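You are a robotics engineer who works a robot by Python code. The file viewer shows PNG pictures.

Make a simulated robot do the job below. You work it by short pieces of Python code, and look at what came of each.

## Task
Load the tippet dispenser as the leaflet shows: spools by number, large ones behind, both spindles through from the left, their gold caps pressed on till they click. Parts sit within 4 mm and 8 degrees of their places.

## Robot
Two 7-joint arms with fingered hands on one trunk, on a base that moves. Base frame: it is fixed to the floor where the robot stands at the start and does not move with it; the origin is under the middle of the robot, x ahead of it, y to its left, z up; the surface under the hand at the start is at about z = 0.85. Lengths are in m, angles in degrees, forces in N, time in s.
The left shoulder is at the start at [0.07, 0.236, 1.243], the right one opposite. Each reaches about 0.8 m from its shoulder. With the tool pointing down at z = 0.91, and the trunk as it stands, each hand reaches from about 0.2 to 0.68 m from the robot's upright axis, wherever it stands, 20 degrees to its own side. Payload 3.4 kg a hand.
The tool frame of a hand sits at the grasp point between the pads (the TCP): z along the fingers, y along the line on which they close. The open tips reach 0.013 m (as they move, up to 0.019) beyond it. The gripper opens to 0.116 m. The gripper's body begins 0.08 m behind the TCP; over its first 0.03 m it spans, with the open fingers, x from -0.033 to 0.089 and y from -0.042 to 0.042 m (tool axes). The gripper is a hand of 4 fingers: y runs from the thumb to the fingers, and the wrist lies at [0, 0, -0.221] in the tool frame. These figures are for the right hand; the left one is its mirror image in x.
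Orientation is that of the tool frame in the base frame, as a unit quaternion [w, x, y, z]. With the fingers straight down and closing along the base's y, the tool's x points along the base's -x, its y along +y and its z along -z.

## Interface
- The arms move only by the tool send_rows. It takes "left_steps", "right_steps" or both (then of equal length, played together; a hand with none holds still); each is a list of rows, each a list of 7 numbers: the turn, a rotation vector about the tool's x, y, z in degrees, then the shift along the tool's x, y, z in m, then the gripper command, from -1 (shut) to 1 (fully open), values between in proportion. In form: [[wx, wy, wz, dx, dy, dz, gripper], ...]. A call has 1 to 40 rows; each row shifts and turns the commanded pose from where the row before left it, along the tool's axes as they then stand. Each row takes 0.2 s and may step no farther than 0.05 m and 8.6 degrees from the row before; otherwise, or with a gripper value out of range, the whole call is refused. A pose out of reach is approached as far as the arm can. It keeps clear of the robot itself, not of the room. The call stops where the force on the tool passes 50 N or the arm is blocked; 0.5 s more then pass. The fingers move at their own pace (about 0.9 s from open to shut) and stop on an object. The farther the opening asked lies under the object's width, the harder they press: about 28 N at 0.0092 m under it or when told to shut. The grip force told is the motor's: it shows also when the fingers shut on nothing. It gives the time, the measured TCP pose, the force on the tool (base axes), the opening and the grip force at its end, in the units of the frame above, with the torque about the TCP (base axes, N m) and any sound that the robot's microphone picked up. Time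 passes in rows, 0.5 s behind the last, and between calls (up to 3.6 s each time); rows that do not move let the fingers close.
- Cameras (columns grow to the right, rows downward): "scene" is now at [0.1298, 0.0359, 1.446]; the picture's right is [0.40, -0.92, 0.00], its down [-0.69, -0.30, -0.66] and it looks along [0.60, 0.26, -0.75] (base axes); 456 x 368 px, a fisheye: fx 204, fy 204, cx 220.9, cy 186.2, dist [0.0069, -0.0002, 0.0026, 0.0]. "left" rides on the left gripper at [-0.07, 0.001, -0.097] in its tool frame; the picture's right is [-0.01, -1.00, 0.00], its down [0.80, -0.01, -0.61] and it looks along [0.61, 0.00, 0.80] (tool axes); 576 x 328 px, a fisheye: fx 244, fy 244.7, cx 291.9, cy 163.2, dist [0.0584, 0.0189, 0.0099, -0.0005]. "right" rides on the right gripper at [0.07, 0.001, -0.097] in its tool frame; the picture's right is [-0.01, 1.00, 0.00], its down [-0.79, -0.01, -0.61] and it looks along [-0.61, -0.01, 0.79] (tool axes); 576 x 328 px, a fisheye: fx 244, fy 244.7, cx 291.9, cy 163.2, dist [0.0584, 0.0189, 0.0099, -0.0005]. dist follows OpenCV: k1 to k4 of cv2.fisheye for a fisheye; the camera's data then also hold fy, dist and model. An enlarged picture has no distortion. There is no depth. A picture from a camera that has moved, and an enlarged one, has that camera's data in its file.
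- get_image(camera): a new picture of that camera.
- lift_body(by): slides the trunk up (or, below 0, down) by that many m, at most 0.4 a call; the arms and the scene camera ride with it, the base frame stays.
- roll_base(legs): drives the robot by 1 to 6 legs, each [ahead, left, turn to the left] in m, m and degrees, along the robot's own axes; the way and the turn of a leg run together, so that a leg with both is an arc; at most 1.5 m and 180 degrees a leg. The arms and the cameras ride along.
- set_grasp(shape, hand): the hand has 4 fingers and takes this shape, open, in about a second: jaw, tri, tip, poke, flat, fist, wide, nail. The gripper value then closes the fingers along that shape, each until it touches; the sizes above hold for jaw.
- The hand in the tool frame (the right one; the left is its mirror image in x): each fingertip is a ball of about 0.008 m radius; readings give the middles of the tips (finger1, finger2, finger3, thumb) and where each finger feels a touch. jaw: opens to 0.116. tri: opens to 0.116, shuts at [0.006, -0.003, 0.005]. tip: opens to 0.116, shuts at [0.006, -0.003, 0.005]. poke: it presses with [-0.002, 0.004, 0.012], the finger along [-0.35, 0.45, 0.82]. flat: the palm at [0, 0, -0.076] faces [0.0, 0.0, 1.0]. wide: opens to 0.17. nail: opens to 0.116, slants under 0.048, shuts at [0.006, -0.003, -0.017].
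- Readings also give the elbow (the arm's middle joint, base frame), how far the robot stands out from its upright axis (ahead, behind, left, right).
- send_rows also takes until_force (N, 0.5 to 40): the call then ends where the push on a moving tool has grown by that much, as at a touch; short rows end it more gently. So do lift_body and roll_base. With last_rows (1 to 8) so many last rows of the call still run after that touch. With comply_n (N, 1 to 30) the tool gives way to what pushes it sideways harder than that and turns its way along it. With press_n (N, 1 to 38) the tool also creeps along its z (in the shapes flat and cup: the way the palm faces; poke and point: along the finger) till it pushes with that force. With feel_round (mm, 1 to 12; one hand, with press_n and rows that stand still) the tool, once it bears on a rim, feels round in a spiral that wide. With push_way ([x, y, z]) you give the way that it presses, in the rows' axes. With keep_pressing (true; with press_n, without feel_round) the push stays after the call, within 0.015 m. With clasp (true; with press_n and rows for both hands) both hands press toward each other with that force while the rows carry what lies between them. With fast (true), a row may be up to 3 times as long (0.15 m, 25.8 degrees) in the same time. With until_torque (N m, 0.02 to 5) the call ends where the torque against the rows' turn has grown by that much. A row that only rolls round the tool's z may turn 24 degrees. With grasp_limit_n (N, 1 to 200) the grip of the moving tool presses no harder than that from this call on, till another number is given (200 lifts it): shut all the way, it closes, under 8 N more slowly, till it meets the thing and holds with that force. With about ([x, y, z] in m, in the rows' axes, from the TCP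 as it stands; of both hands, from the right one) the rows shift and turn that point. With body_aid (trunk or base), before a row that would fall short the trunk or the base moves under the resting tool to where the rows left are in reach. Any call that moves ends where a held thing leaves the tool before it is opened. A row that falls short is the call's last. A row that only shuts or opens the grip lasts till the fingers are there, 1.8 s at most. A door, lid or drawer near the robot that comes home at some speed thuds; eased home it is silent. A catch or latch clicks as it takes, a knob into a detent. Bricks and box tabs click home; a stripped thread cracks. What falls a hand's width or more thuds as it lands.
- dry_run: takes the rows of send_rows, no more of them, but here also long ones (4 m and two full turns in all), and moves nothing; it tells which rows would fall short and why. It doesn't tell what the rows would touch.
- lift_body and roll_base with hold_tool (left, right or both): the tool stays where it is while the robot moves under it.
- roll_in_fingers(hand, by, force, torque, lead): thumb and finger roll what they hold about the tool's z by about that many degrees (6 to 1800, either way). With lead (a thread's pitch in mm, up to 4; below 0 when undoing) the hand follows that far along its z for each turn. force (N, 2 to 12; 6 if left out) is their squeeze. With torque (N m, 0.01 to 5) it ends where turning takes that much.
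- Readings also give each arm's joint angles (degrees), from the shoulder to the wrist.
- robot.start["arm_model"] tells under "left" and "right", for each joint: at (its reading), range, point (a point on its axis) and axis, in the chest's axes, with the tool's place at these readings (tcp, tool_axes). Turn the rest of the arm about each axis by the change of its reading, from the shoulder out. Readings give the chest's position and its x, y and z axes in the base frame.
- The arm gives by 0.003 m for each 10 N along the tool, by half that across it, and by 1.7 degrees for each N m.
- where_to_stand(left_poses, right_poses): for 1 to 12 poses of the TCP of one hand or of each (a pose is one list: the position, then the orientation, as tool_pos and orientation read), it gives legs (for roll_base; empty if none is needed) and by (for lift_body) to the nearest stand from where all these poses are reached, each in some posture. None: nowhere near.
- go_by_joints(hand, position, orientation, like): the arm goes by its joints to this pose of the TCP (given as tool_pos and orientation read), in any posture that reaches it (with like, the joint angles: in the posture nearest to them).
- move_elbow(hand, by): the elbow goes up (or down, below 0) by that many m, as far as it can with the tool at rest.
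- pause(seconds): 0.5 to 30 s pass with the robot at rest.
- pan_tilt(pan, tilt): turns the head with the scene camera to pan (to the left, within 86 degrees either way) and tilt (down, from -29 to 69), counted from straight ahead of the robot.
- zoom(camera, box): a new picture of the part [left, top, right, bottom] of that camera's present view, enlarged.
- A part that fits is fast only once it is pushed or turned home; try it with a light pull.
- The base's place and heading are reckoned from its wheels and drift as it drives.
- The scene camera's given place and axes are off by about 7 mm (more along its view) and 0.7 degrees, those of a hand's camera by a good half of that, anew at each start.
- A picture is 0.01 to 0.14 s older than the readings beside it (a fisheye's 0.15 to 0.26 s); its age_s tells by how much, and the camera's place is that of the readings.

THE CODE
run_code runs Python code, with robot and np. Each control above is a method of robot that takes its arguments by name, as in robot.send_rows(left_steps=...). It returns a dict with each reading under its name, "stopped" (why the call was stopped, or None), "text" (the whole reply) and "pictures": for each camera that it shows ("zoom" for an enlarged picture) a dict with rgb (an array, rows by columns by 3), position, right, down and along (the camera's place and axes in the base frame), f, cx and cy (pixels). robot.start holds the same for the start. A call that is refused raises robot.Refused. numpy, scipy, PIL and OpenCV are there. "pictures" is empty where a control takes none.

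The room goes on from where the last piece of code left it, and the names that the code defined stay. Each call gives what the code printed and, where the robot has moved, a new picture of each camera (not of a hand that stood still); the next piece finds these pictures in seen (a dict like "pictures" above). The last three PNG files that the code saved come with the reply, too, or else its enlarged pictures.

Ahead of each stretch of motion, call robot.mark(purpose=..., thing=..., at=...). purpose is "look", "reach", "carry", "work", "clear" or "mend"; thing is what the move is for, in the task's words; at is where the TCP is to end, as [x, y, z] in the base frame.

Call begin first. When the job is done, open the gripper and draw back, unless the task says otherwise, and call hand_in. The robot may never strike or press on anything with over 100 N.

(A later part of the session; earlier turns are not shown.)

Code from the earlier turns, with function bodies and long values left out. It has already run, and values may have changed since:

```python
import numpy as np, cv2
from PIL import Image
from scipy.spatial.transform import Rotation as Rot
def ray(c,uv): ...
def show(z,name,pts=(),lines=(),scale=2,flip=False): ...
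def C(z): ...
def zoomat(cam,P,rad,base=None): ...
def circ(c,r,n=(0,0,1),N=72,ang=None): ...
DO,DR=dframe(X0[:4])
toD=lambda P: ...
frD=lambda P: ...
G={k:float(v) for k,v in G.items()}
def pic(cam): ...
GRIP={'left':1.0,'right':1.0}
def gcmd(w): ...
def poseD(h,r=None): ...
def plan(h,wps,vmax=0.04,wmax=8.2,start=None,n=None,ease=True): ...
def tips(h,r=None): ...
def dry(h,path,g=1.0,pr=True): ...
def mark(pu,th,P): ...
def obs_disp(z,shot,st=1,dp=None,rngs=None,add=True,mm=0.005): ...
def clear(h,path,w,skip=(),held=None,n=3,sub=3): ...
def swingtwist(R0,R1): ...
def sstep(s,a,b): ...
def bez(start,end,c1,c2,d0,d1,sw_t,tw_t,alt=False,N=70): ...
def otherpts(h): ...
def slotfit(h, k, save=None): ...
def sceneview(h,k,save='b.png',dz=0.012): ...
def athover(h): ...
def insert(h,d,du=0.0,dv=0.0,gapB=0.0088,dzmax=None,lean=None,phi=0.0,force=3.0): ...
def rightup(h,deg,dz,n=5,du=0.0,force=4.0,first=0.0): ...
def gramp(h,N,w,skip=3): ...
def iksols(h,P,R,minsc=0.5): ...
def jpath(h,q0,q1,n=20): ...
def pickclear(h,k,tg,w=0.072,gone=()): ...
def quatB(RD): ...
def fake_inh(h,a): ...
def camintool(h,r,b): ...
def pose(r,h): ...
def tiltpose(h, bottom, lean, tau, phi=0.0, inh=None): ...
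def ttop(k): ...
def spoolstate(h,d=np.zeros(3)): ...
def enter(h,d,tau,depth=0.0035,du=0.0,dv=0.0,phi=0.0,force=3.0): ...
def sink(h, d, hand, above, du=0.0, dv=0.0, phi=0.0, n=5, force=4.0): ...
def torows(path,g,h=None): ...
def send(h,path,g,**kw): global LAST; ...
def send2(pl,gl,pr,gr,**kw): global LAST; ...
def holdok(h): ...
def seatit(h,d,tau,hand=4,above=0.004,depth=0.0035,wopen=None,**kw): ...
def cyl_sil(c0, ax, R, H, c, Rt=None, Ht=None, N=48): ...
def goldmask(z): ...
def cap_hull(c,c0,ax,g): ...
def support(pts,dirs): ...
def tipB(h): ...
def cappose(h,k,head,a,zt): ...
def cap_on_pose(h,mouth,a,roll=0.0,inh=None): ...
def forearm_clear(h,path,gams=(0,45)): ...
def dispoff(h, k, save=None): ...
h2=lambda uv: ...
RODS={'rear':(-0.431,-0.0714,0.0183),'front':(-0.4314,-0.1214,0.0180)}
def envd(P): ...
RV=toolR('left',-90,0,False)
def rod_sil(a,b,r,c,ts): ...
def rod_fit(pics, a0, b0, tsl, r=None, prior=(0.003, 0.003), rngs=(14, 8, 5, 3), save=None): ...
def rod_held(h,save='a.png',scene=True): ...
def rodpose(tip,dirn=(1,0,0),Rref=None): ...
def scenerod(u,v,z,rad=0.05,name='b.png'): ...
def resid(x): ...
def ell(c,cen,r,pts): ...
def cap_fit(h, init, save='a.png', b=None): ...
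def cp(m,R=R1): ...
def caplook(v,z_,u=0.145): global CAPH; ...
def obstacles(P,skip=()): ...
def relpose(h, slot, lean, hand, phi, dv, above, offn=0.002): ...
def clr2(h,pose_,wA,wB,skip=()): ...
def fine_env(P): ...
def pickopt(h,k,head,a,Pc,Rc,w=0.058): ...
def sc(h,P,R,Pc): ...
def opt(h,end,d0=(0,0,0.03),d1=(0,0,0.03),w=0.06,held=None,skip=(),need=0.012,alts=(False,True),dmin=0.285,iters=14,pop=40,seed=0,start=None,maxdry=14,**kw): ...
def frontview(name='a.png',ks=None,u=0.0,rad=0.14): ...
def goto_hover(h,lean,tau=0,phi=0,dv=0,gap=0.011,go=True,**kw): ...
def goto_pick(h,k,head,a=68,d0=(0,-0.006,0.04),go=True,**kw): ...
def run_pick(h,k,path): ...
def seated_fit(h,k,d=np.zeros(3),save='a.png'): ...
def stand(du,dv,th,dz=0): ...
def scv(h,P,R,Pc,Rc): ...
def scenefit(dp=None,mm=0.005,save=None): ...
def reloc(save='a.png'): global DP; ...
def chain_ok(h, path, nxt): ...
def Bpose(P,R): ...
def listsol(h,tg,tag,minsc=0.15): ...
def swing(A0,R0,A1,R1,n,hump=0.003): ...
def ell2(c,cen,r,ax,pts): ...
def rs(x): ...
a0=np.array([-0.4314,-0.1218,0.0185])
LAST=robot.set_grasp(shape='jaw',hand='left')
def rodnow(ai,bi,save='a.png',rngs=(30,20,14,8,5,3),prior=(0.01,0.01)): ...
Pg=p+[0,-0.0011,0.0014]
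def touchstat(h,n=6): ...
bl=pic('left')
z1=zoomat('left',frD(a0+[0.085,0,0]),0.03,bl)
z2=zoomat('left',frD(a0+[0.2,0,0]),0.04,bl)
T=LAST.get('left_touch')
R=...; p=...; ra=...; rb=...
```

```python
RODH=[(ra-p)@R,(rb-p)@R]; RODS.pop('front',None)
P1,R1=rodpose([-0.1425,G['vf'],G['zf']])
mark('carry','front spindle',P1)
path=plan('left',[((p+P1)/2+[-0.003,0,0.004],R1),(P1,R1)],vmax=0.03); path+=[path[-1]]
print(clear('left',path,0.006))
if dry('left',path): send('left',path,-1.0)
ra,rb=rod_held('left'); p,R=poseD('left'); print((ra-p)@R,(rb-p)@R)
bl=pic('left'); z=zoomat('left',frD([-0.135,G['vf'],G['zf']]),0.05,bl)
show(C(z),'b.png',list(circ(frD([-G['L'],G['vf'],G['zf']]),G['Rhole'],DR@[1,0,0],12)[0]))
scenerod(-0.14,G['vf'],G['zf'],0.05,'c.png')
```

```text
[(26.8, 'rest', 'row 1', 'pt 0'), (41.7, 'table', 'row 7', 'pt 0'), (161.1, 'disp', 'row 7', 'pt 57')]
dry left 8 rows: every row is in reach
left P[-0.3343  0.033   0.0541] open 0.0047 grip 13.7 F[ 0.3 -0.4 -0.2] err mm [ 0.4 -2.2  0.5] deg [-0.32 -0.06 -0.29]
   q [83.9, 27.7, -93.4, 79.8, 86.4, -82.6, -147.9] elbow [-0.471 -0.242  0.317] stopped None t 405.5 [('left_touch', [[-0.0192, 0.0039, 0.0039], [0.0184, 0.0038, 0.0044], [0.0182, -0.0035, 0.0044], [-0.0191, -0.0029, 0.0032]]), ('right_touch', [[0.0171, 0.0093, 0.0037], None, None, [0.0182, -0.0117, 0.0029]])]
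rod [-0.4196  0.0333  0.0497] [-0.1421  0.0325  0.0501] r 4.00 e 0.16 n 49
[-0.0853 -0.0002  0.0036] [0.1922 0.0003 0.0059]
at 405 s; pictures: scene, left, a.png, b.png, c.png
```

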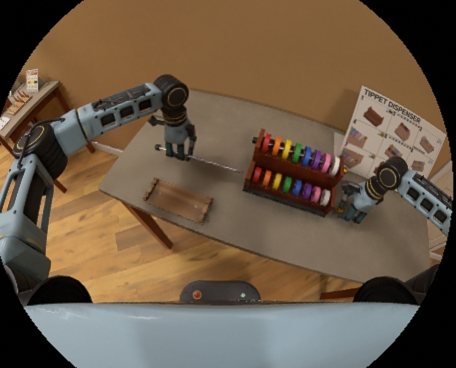

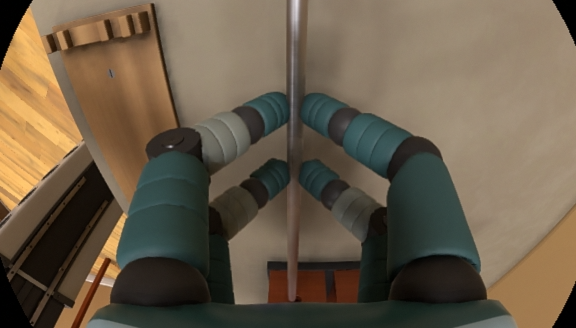

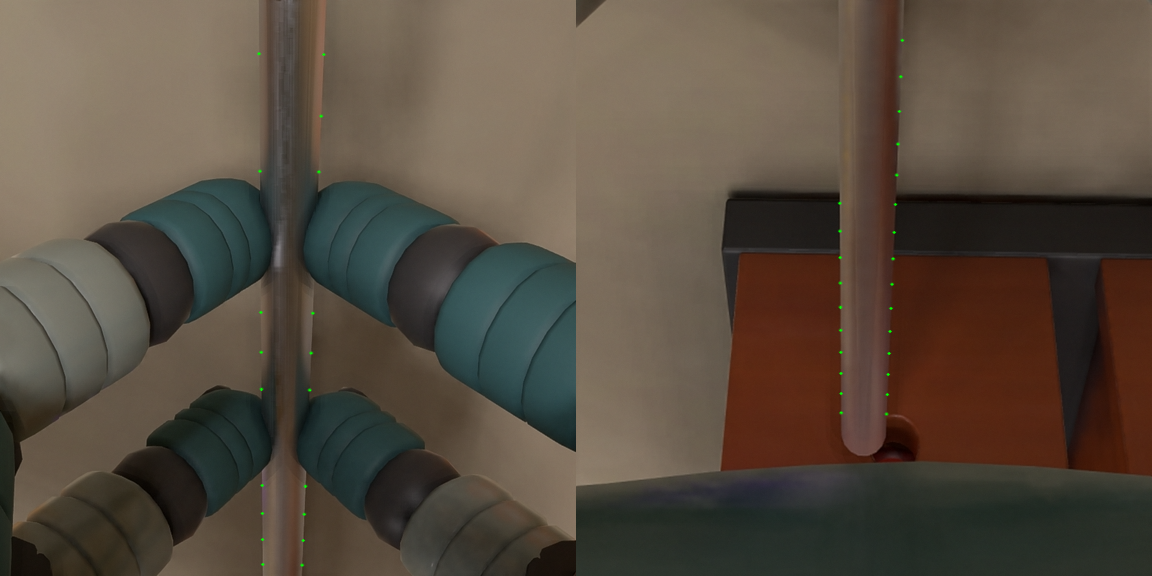

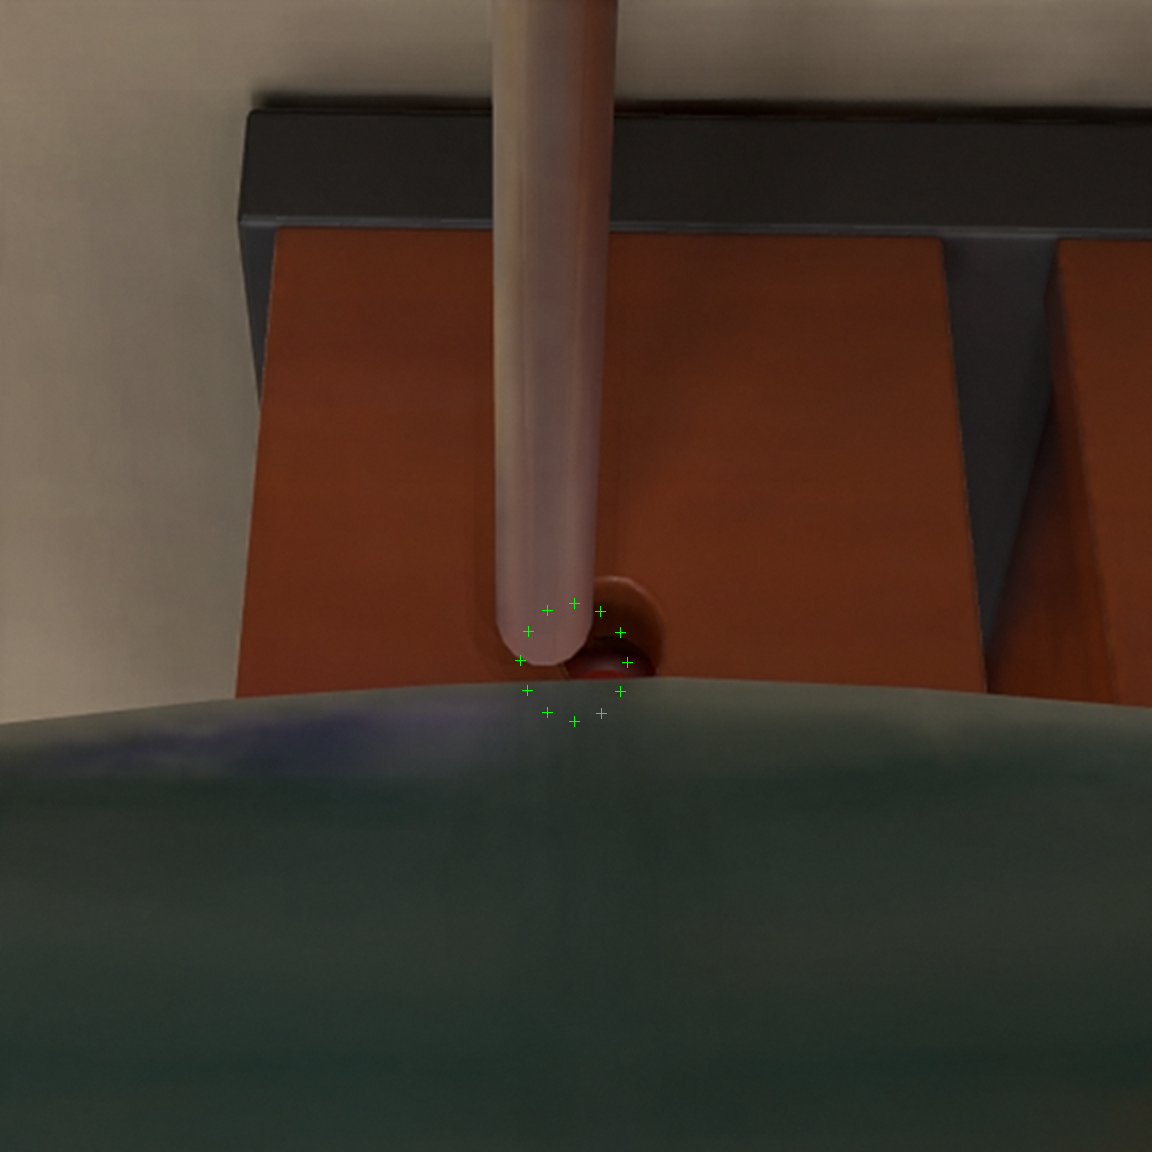

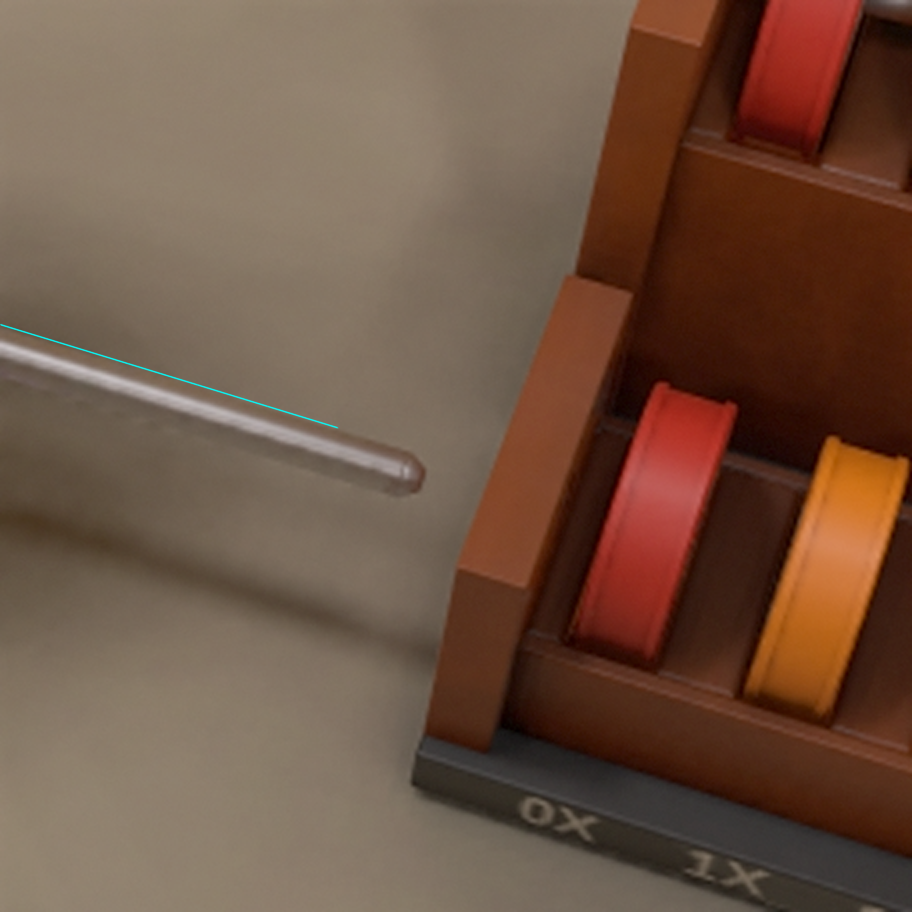

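```python
def tipview():
    bl=pic('left'); bs=pic('scene')
    zl=zoomat('left',frD([-0.135,G['vf'],G['zf']]),0.05,bl); zs=zoomat('scene',frD([-0.14,G['vf'],G['zf']]),0.05,bs)
    zw=zoomat('scene',frD([-0.08,0.06,G['zf']]),0.1,bs)
    x,e,n,im=obs_disp(zw,'x',add=False); print('scene disp',(x[:3]*1000).round(1),np.degrees(x[3:]*10).round(2),e,n)
    return zl,zs,x
zl,zs,xs=tipview()
cl=C(zl); cs=C(zs); cen=np.array([0,0.08,0.06])
hole=np.array([-G['L'],G['vf'],G['zf']])
ds=(Rot.from_rotvec(xs[3:]*10).apply(hole-cen)+cen+xs[:3])-hole; print('scene offset at hole',ds*1000)
px=lambda a:(np.array(a,float)+0.5)/2-0.5
# hand camera: shift that brings the model hole on the seen one
def hit_u(c,uv,u):
    o=toD(c['position']); d=DR.T@ray(c,np.array(uv)); return o+d*(u-o[0])/d[0]
hl=hit_u(cl,px([612,638]),-G['L']); print('hole seen',hl, (hl-hole)*1000)
for nm,uv,ref in (('base corner',[249,112],[-G['L'],0,0]),('base top corner',[240,217],[-G['L'],0,G['hb']]),('wall foot',[277,228],[-G['L'],G['f0'],G['hb']]),('wall foot2',[941,238],[-G['L'],G['f1'],G['hb']])):
    print(nm,((hit_u(cl,px(uv),-G['L'])-ref)*1000).round(1))
o1=toD(cl['position'])-(hl-hole); d1=DR.T@ray(cl,px([544,617])); o2=toD(cs['position'])-ds; d2=DR.T@ray(cs,px([405,473]))
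A=sum(np.eye(3)-np.outer(d,d) for d in (d1,d2)); b=sum((np.eye(3)-np.outer(d,d))@o for d,o in ((d1,o1),(d2,o2))); X=np.linalg.solve(A,b)
print('tip centre',X,(X-hole)*1000,[np.linalg.norm(np.cross(X-o,d))*1000 for d,o in ((d1,o1),(d2,o2))])
show(cs,'c.png',[frD(np.array([-G['L'],v,G['hf']])+ds) for v in (G['f0'],G['f1'])]+[frD(np.array([-G['L']+G['tw'],v,G['hf']])+ds) for v in (G['f0'],G['f1'])]+[frD(X+ds)])
# the shaft in the scene picture alone
z3=zoomat('scene',frD([-0.27,G['vf'],G['zf']]),0.15,pic('scene'))
rod_fit([z3],ra+[0,-0.002,0],rb+[0,-0.002,0],[np.r_[np.linspace(0.03,0.12,4),np.linspace(0.48,0.97,24)]],r=0.004,prior=(0.01,0.0005),save='a.png')
```

```text
scene disp [ 0.1 -1.5  1.1] [-0.32  0.94  0.58] 0.4235136021091624 64
scene offset at hole [ 0.3992 -2.8711  3.4887]
hole seen [-0.1315  0.0385  0.0479] [ 0.      3.3114 -1.8582]
base corner [0.  2.7 0.3]
base top corner [ 0.   2.8 -1. ]
wall foot [0.  3.1 0. ]
wall foot2 [0.  3.6 0.3]
tip centre [-0.1458  0.0288  0.0533] [-14.2822  -6.3423   3.5887] [np.float64(0.5178245807590752), np.float64(0.5177225029610084)]
rod [-0.4196  0.0348  0.0497] [-0.1421  0.0329  0.0501] r 4.00 e 0.25 n 39
at 405 s; pictures: c.png, a.png
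```

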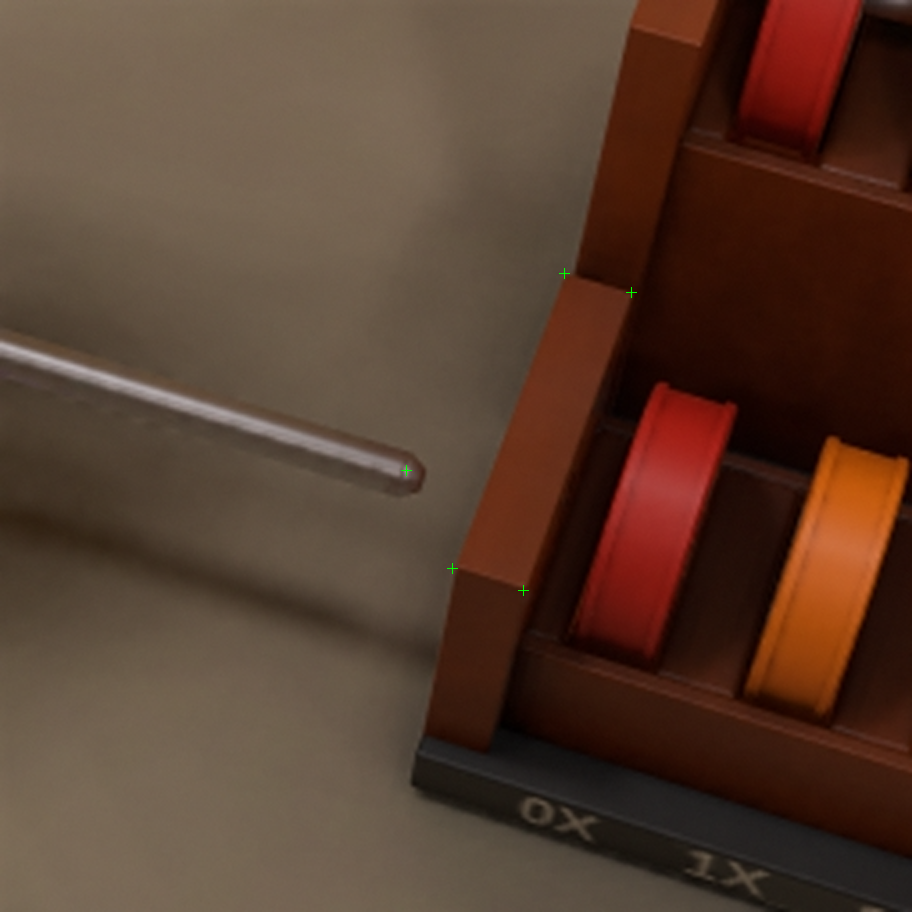

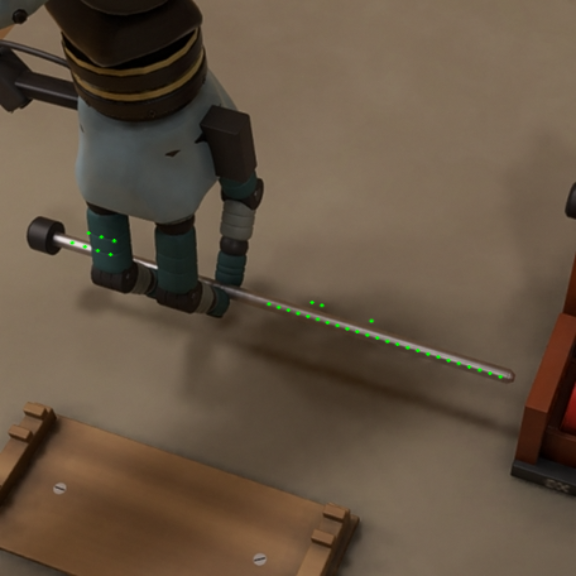

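```python
p,R=poseD('left'); RODH=[(ra-p)@R,(rb-p)@R]
tipnow=p+R@RODH[1]
P1,R1=rodpose(tipnow+[0.007,0.0060,-0.0030],(1,0.002,-0.002))
print(P1-p)
mark('carry','front spindle',P1)
path=plan('left',[(P1,R1)],vmax=0.005); path+=[path[-1]]
send('left',path,-1.0)
zl,zs,xs=tipview(); cl=C(zl); cs=C(zs)
show(cl,'b.png'); show(cs,'c.png')
p,R=poseD('left'); print(p+R@RODH[0],p+R@RODH[1])
```

```text
[ 0.007   0.005  -0.0023]
left P[-0.3278  0.0404  0.0513] open 0.0047 grip 14.7 F[ 0.1 -0.6  0.1] err mm [-0.5  2.3 -0.6] deg [0.45 0.11 0.17]
   q [83.7, 26.2, -93.5, 78.8, 85.6, -82.0, -146.8] elbow [-0.466 -0.237  0.316] stopped None t 406.3 [('left_touch', [[-0.0189, 0.0045, 0.0033], [0.0187, 0.0053, 0.0037], [0.0192, -0.0041, 0.0038], [-0.0189, -0.0026, 0.0041]]), ('right_touch', [[0.0179, 0.0098, 0.0036], None, None, [0.0183, -0.0111, 0.0027]])]
scene disp [-0.7 -0.2 -0.8] [-0.07  1.53  0.86] 0.46441838438657873 64
[-0.4131  0.04    0.0473] [-0.1356  0.0414  0.0462]
at 406 s; pictures: scene, left, b.png, c.png
```

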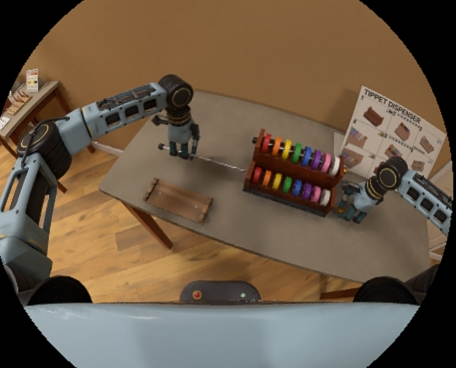

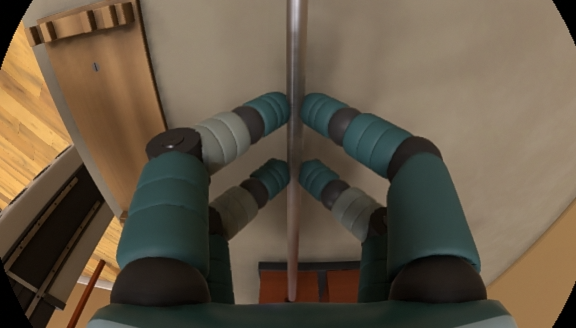

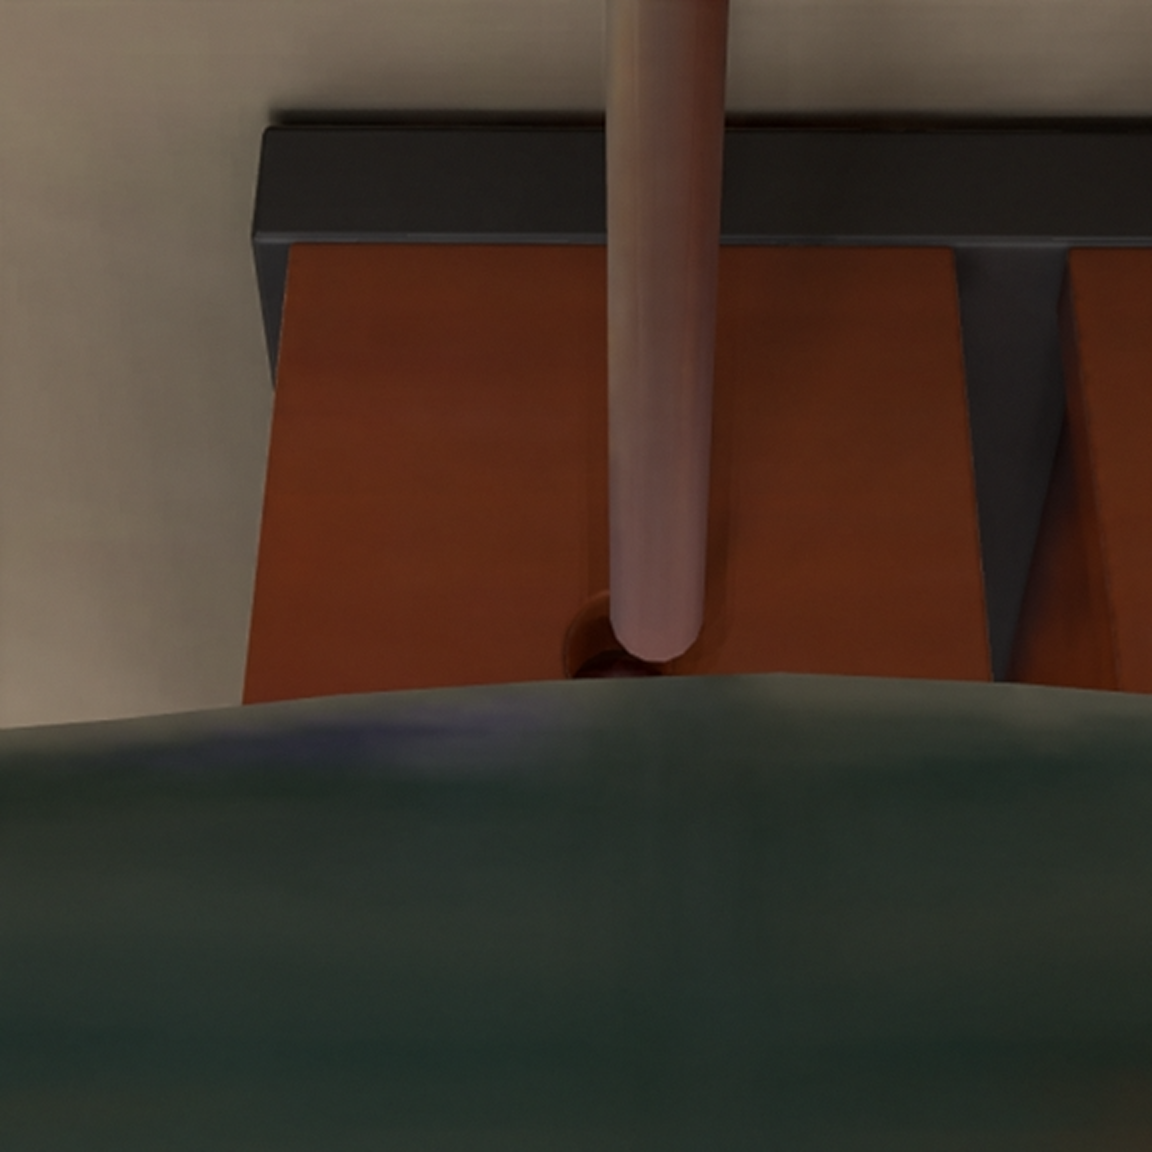

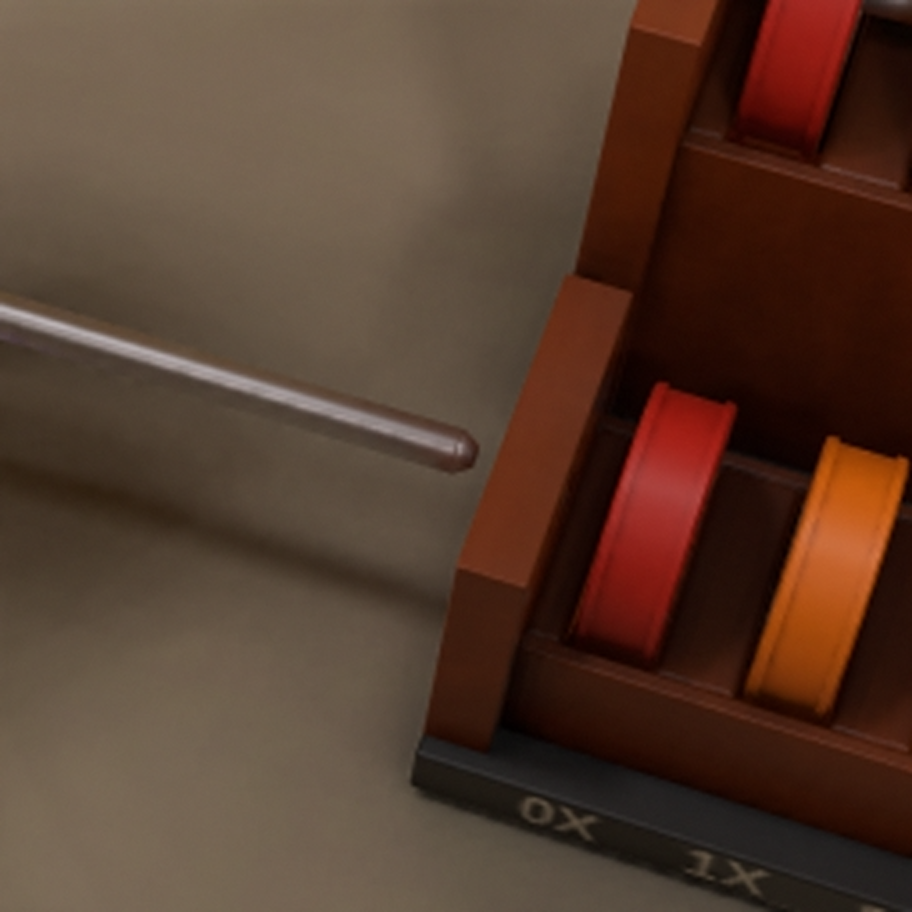

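```python
tipnow=p+R@RODH[1]
P1,R1=rodpose(tipnow+[0.003,-0.0032,0.0001],(1,0.002,-0.003))
print(P1-p)
mark('carry','front spindle',P1)
path=plan('left',[(P1,R1)],vmax=0.005); path+=[path[-1]]
send('left',path,-1.0)
zl,zs,xs=tipview(); cl=C(zl); cs=C(zs)
show(cl,'b.png'); show(cs,'c.png')
p,R=poseD('left'); print(p+R@RODH[0],p+R@RODH[1])
```

```text
[ 0.003  -0.0026 -0.0001]
left P[-0.3249  0.0358  0.0521] open 0.0047 grip 14.4 F[-0.2 -0.2 -0.6] err mm [-0.1 -2.   0.9] deg [-0.05 -0.04  0.2 ]
   q [83.6, 26.3, -93.4, 79.4, 85.8, -82.5, -146.3] elbow [-0.465 -0.236  0.318] stopped None t 406.9 [('left_touch', [[-0.0187, 0.004, 0.0043], [0.0196, 0.0036, 0.0049], [0.019, -0.003, 0.0041], [-0.0186, -0.0029, 0.0039]]), ('right_touch', [[0.0174, 0.0097, 0.0038], None, None, [0.0184, -0.0125, 0.0031]])]
scene disp [-0.6 -0.5 -0.5] [-0.08  1.76  1.1 ] 0.5903035172646898 66
[-0.4102  0.0354  0.0479] [-0.1327  0.037   0.0473]
at 407 s; pictures: scene, left, b.png, c.png
```

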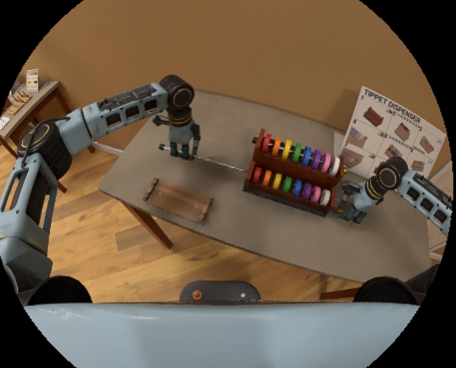

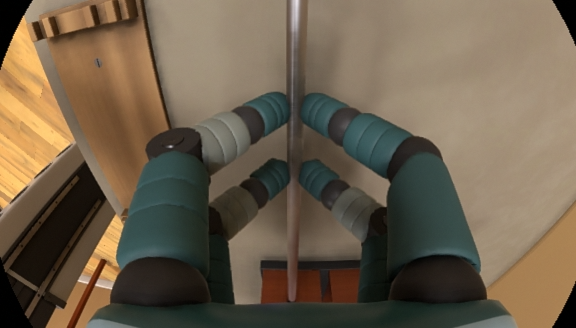

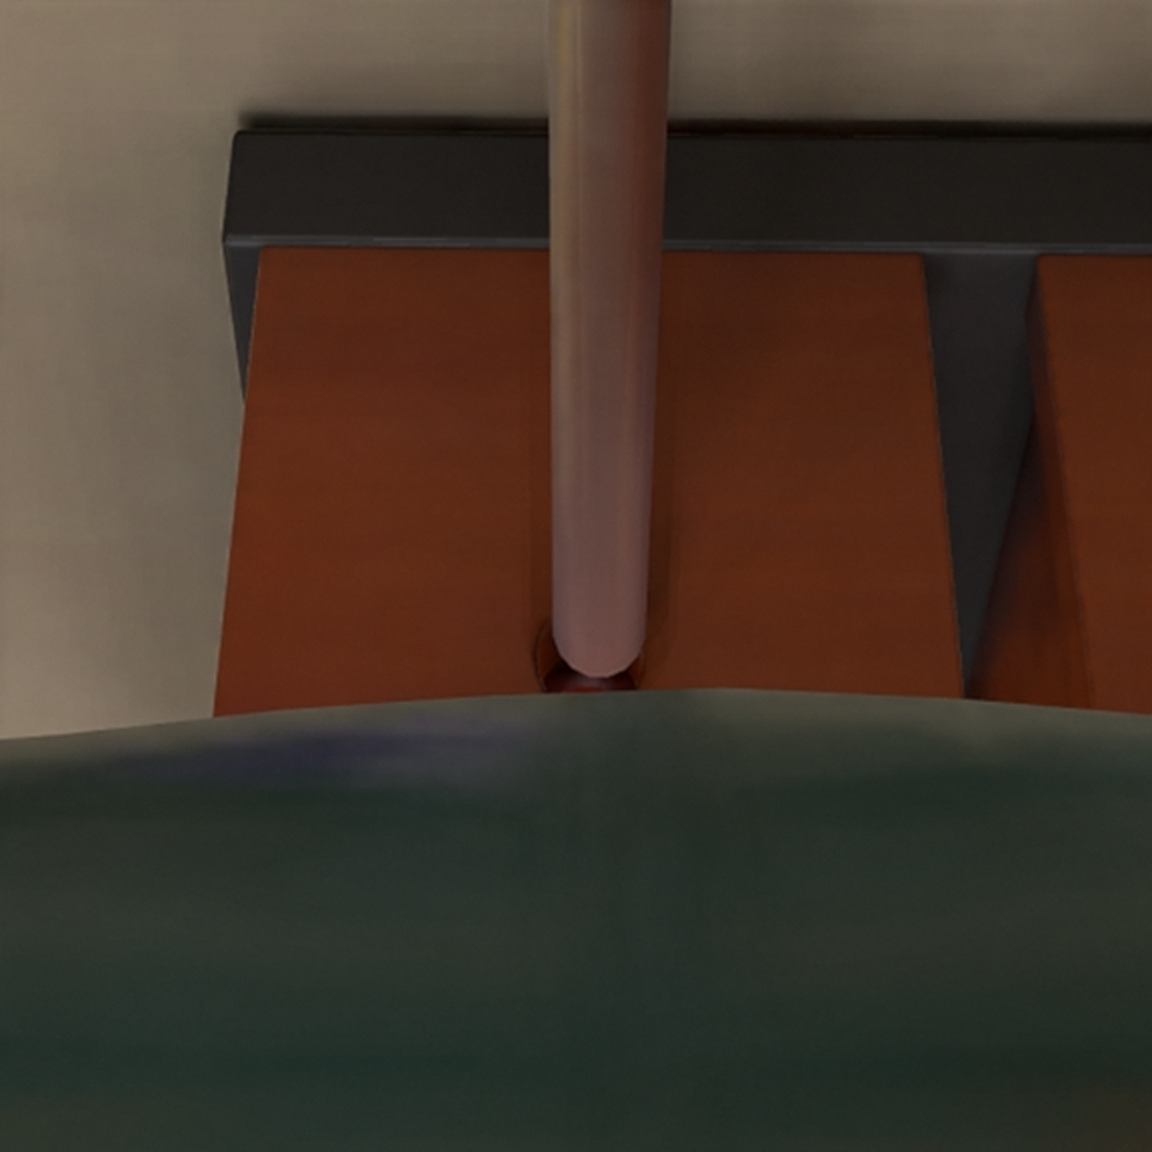

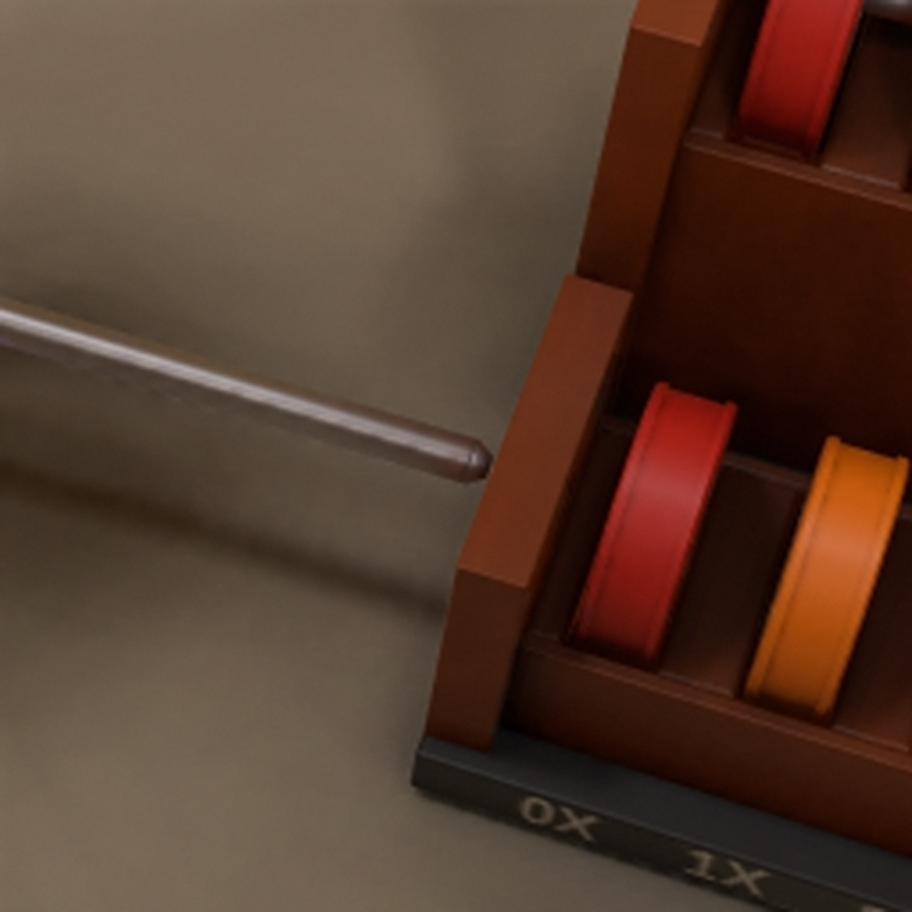

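```python
p,R=poseD('left'); tipnow=p+R@RODH[1]
P1,R1=rodpose(tipnow+[0.012,-0.0004,0.0],(1,0.002,-0.002))
P2,R2=rodpose(tipnow+[0.07,-0.0004,0.0],(1,0.001,-0.001))
mark('work','front spindle',P2+[0.085,0,0])
path=plan('left',[(P1,R1),(P2,R2)],vmax=0.006,ease=False)
send('left',path,-1.0,until_force=4)
z=zoomat('scene',frD([-0.08,G['vf'],G['zf']]),0.08,pic('scene')); z['rgb']=np.clip((z['rgb']/255.)**0.75*255,0,255).astype(np.uint8)
show(C(z),'a.png',[],[(frD([-0.2,G['vf'],0.048]),frD([0.1,G['vf'],0.048]))])
```

```text
left P[-0.2551  0.0377  0.0502] open 0.0040 grip 14.1 F[ 0.3 -0.8  0.2] err mm [-0.2  1.4 -1.7] deg [-0.18  0.17 -0.28]
   q [84.7, 17.6, -94.7, 79.2, 86.5, -82.5, -138.5] elbow [-0.432 -0.211  0.317] stopped None t 410.1 [('left_touch', [[-0.0183, 0.0042, 0.0042], [0.0191, 0.0042, 0.0034], [0.0188, -0.0038, 0.0032], [-0.0183, -0.0039, 0.0039]]), ('right_touch', [[0.0173, 0.0099, 0.0036], None, None, [0.0178, -0.0119, 0.0028]])]
at 410 s; pictures: scene, left, a.png
```

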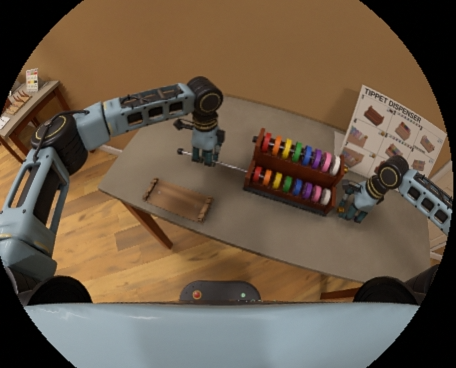

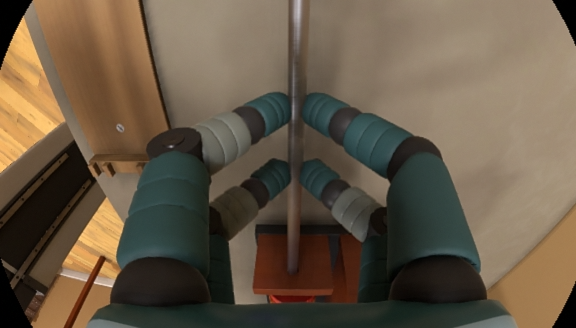

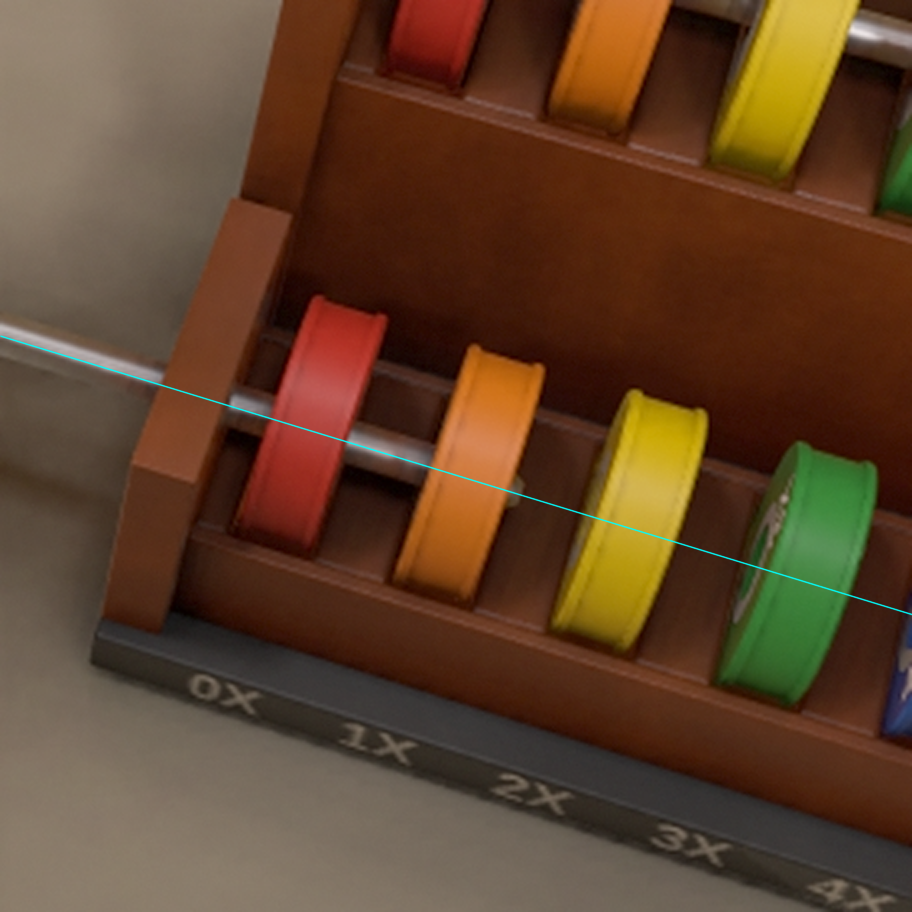

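```python
p,R=poseD('left')
P2=np.array([-0.172,p[1]-0.0003,p[2]+0.0003])
mark('work','front spindle',P2)
path=plan('left',[(P2,R)],vmax=0.006,ease=False); print(clear('left',path,0.006),clear('left',[path[-1]],0.036))
send('left',path,-1.0,until_force=4)
z=zoomat('scene',frD([-0.02,G['vf'],G['zf']]),0.09,pic('scene')); z['rgb']=np.clip((z['rgb']/255.)**0.75*255,0,255).astype(np.uint8)
show(C(z),'a.png',[],[(frD([-0.2,G['vf'],0.048]),frD([0.1,G['vf'],0.048]))])
```

```text
[(10.6, 'disp', 'row 14', 'pt 27'), (18.8, 'ends', 'row 14', 'pt 26'), (31.6, 'L0', 'row 14', 'pt 26')] [(10.2, 'disp', 'row 1', 'pt 27'), (13.5, 'ends', 'row 1', 'pt 26'), (30.7, 'L0', 'row 1', 'pt 26')]
left P[-0.172   0.0367  0.0523] open 0.0040 grip 14.1 F[-0.2  0.7 -0.5] err mm [ 0.  -0.7  1.8] deg [-0.04 -0.09  0.12]
   q [83.6, 5.8, -93.7, 74.6, 85.3, -83.8, -131.1] elbow [-0.381 -0.187  0.313] stopped None t 414.0 [('left_touch', [[-0.0193, 0.0034, 0.0031], [0.0191, 0.0041, 0.0044], [0.0189, -0.0042, 0.0038], [-0.0187, -0.0041, 0.0039]]), ('right_touch', [[0.018, 0.0099, 0.0039], None, None, [0.0185, -0.0123, 0.0032]])]
at 414 s; pictures: scene, left, a.png
```

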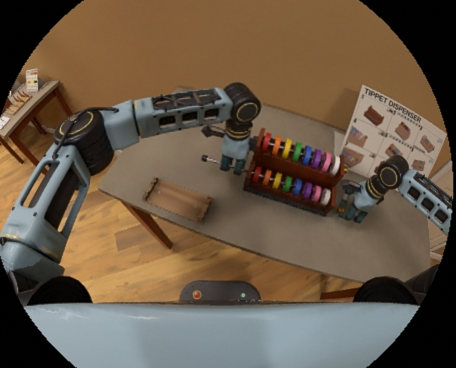

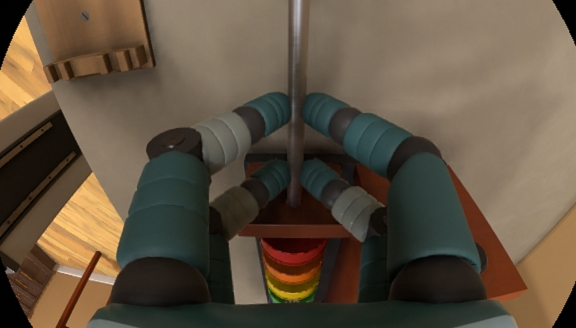

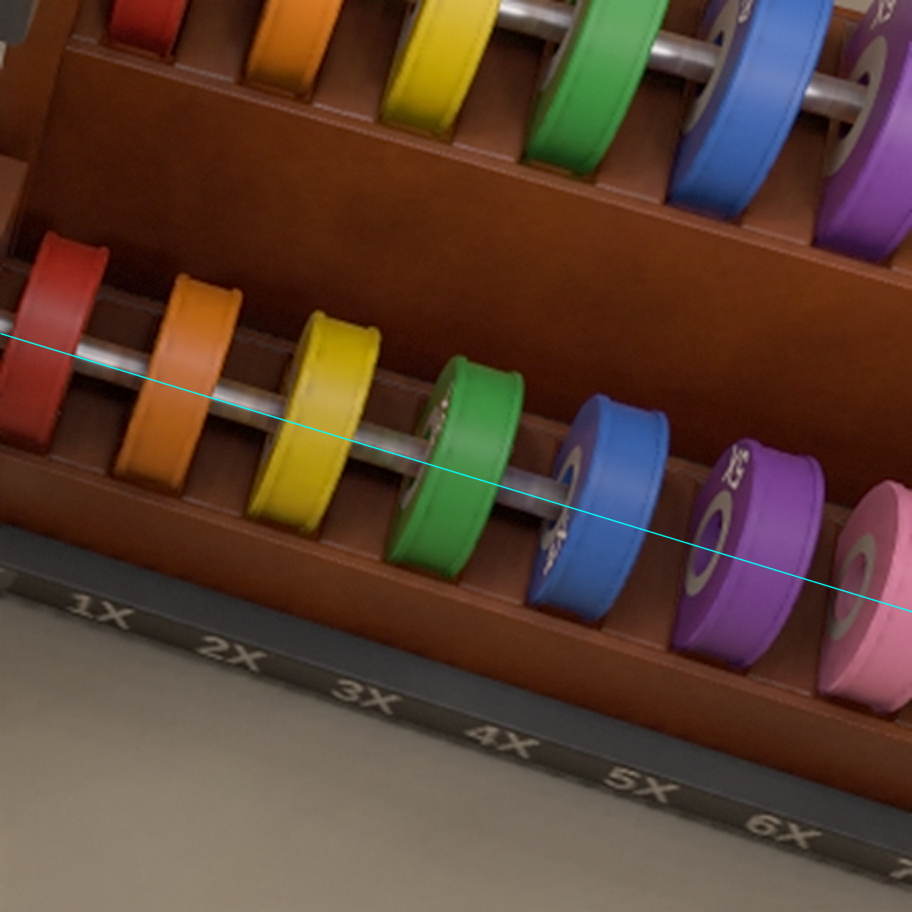

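```python
p,R=poseD('left')
P2=np.array([-0.307,0.0364,0.0518])
mark('reach','front spindle knob',P2)
path=[(p,R),(p,R),(p,R)]+plan('left',[(P2,RV)],vmax=0.035)[1:]
send('left',path,gcmd(0.037))
bl=pic('left'); Image.fromarray(bl['rgb']).resize((1152,656),Image.BICUBIC).save('b.png')
z=zoomat('scene',frD([-0.24,G['vf'],G['zf']]),0.1,pic('scene')); z['rgb']=np.clip((z['rgb']/255.)**0.75*255,0,255).astype(np.uint8)
show(C(z),'a.png',[frD([u,G['vf'],0.048]) for u in (-0.257,-0.274)],[(frD([-0.24,G['vf'],0.048]),frD([0.1,G['vf'],0.048]))])
```

```text
left P[-0.3059  0.0368  0.0499] open 0.0362 grip 0.1 F[ 0.8  0.  -0.9] err mm [ 1.1  0.4 -1.9] deg [ 0.06  0.06 -0.07]
   q [84.3, 24.0, -94.6, 79.7, 86.0, -82.0, -144.3] elbow [-0.456 -0.227  0.317] stopped None t 416.8 [('right_touch', [[0.0178, 0.0098, 0.0037], None, None, [0.0183, -0.0119, 0.0027]])]
at 417 s; pictures: scene, left, b.png, a.png
```

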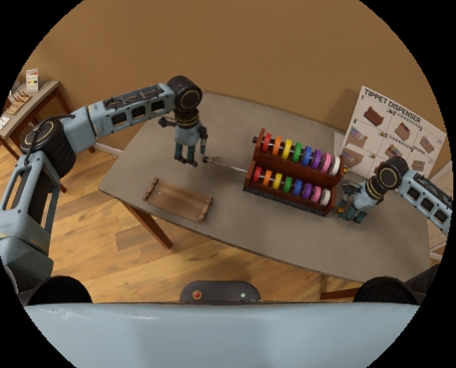

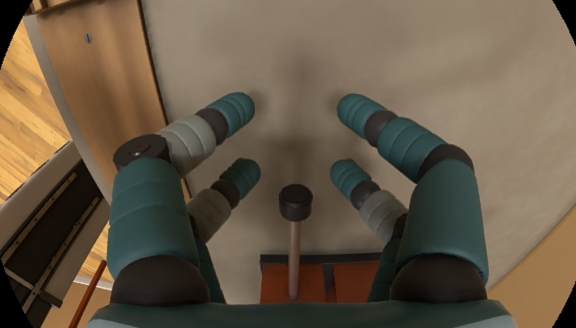

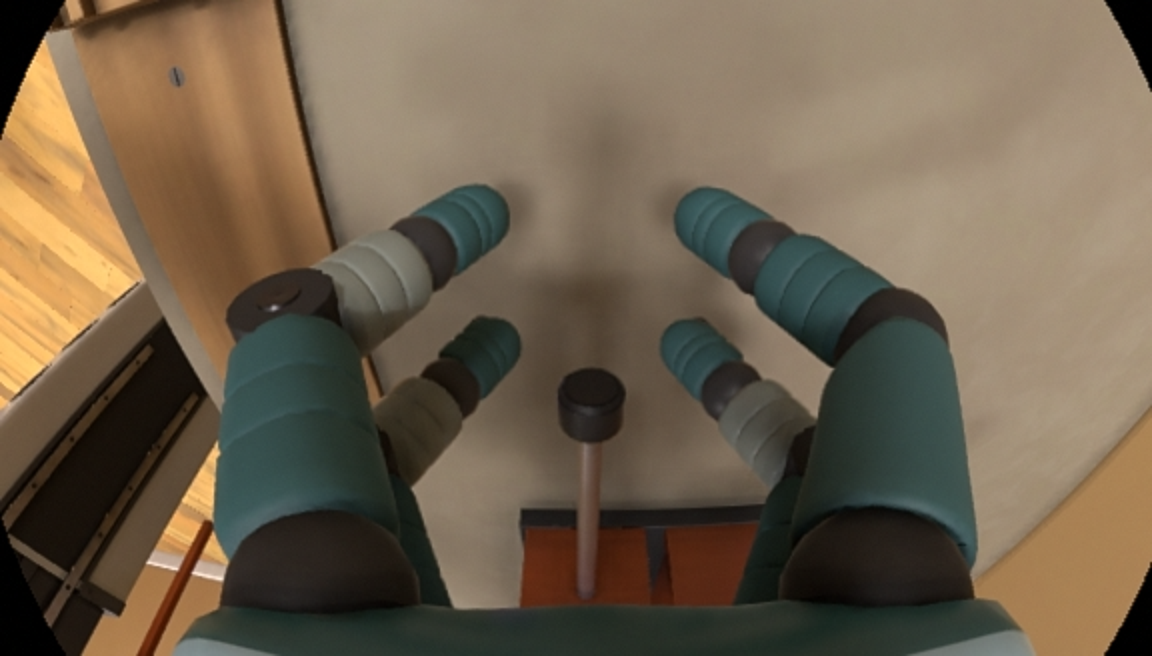

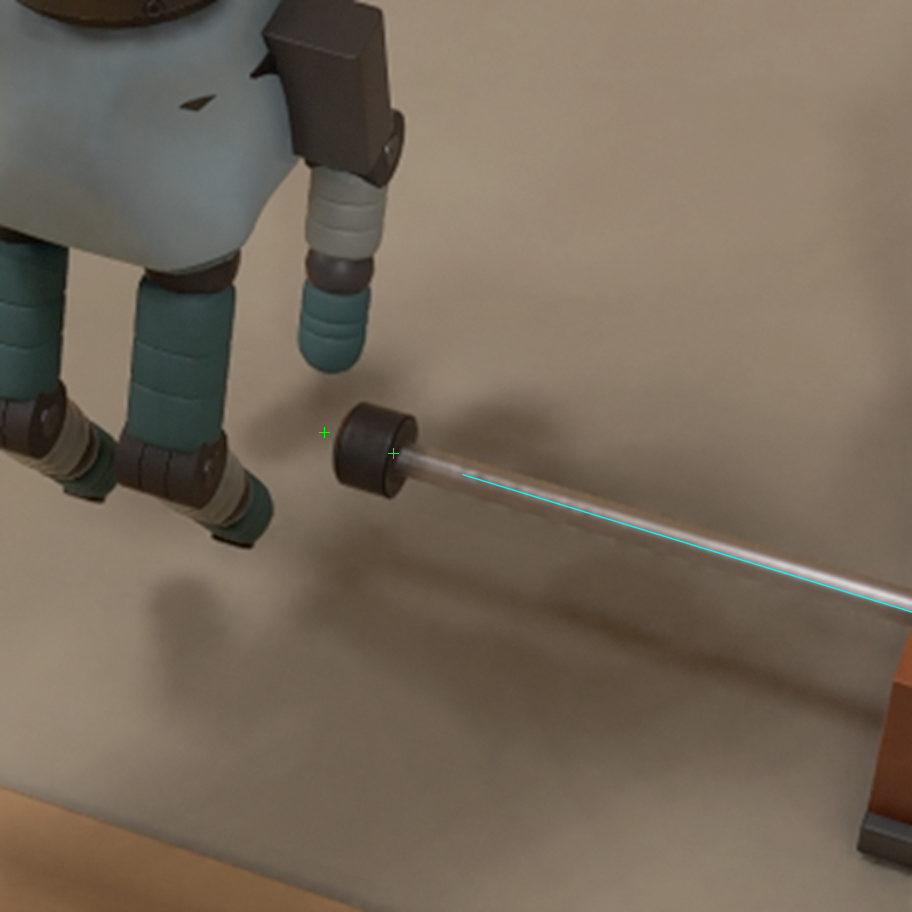

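```python
p,R=poseD('left')
P2=np.array([-0.167,0.0365,0.0508])
mark('work','front spindle',[-0.171,0.0365,0.0508])
path=[(p,R),(p+[0.001,0,0],R),(p+[0.003,0,0],R)]; path+=plan('left',[(P2,RV)],vmax=0.006,start=path[-1],ease=False)[1:]
send('left',path,gcmd(0.0),until_force=5)
z=zoomat('scene',frD([0,G['vf'],G['zf']]),0.17,pic('scene')); z['rgb']=np.clip((z['rgb']/255.)**0.75*255,0,255).astype(np.uint8)
show(C(z),'a.png')
br=pic('right'); Image.fromarray(br['rgb']).resize((1152,656),Image.BICUBIC).save('c.png')
```

```text
left P[-0.1729  0.0361  0.0513] open 0.0000 grip 13.8 F[-3.1  0.5 -0.9] err mm [-5.9 -0.4  0.5] deg [0.13 0.13 0.08]
   q [83.8, 5.9, -94.3, 75.1, 85.0, -83.5, -130.6] elbow [-0.383 -0.188  0.313] stopped stopped in row 25 (left hand): the force on the tool changed by as much as was asked; the commanded pose now lies on the row's line, as far along as the tool got t 424.8 [('right_touch', [[0.0175, 0.01, 0.0036], None, None, [0.0186, -0.0126, 0.0029]])]
at 425 s; pictures: scene, left, a.png, c.png
```

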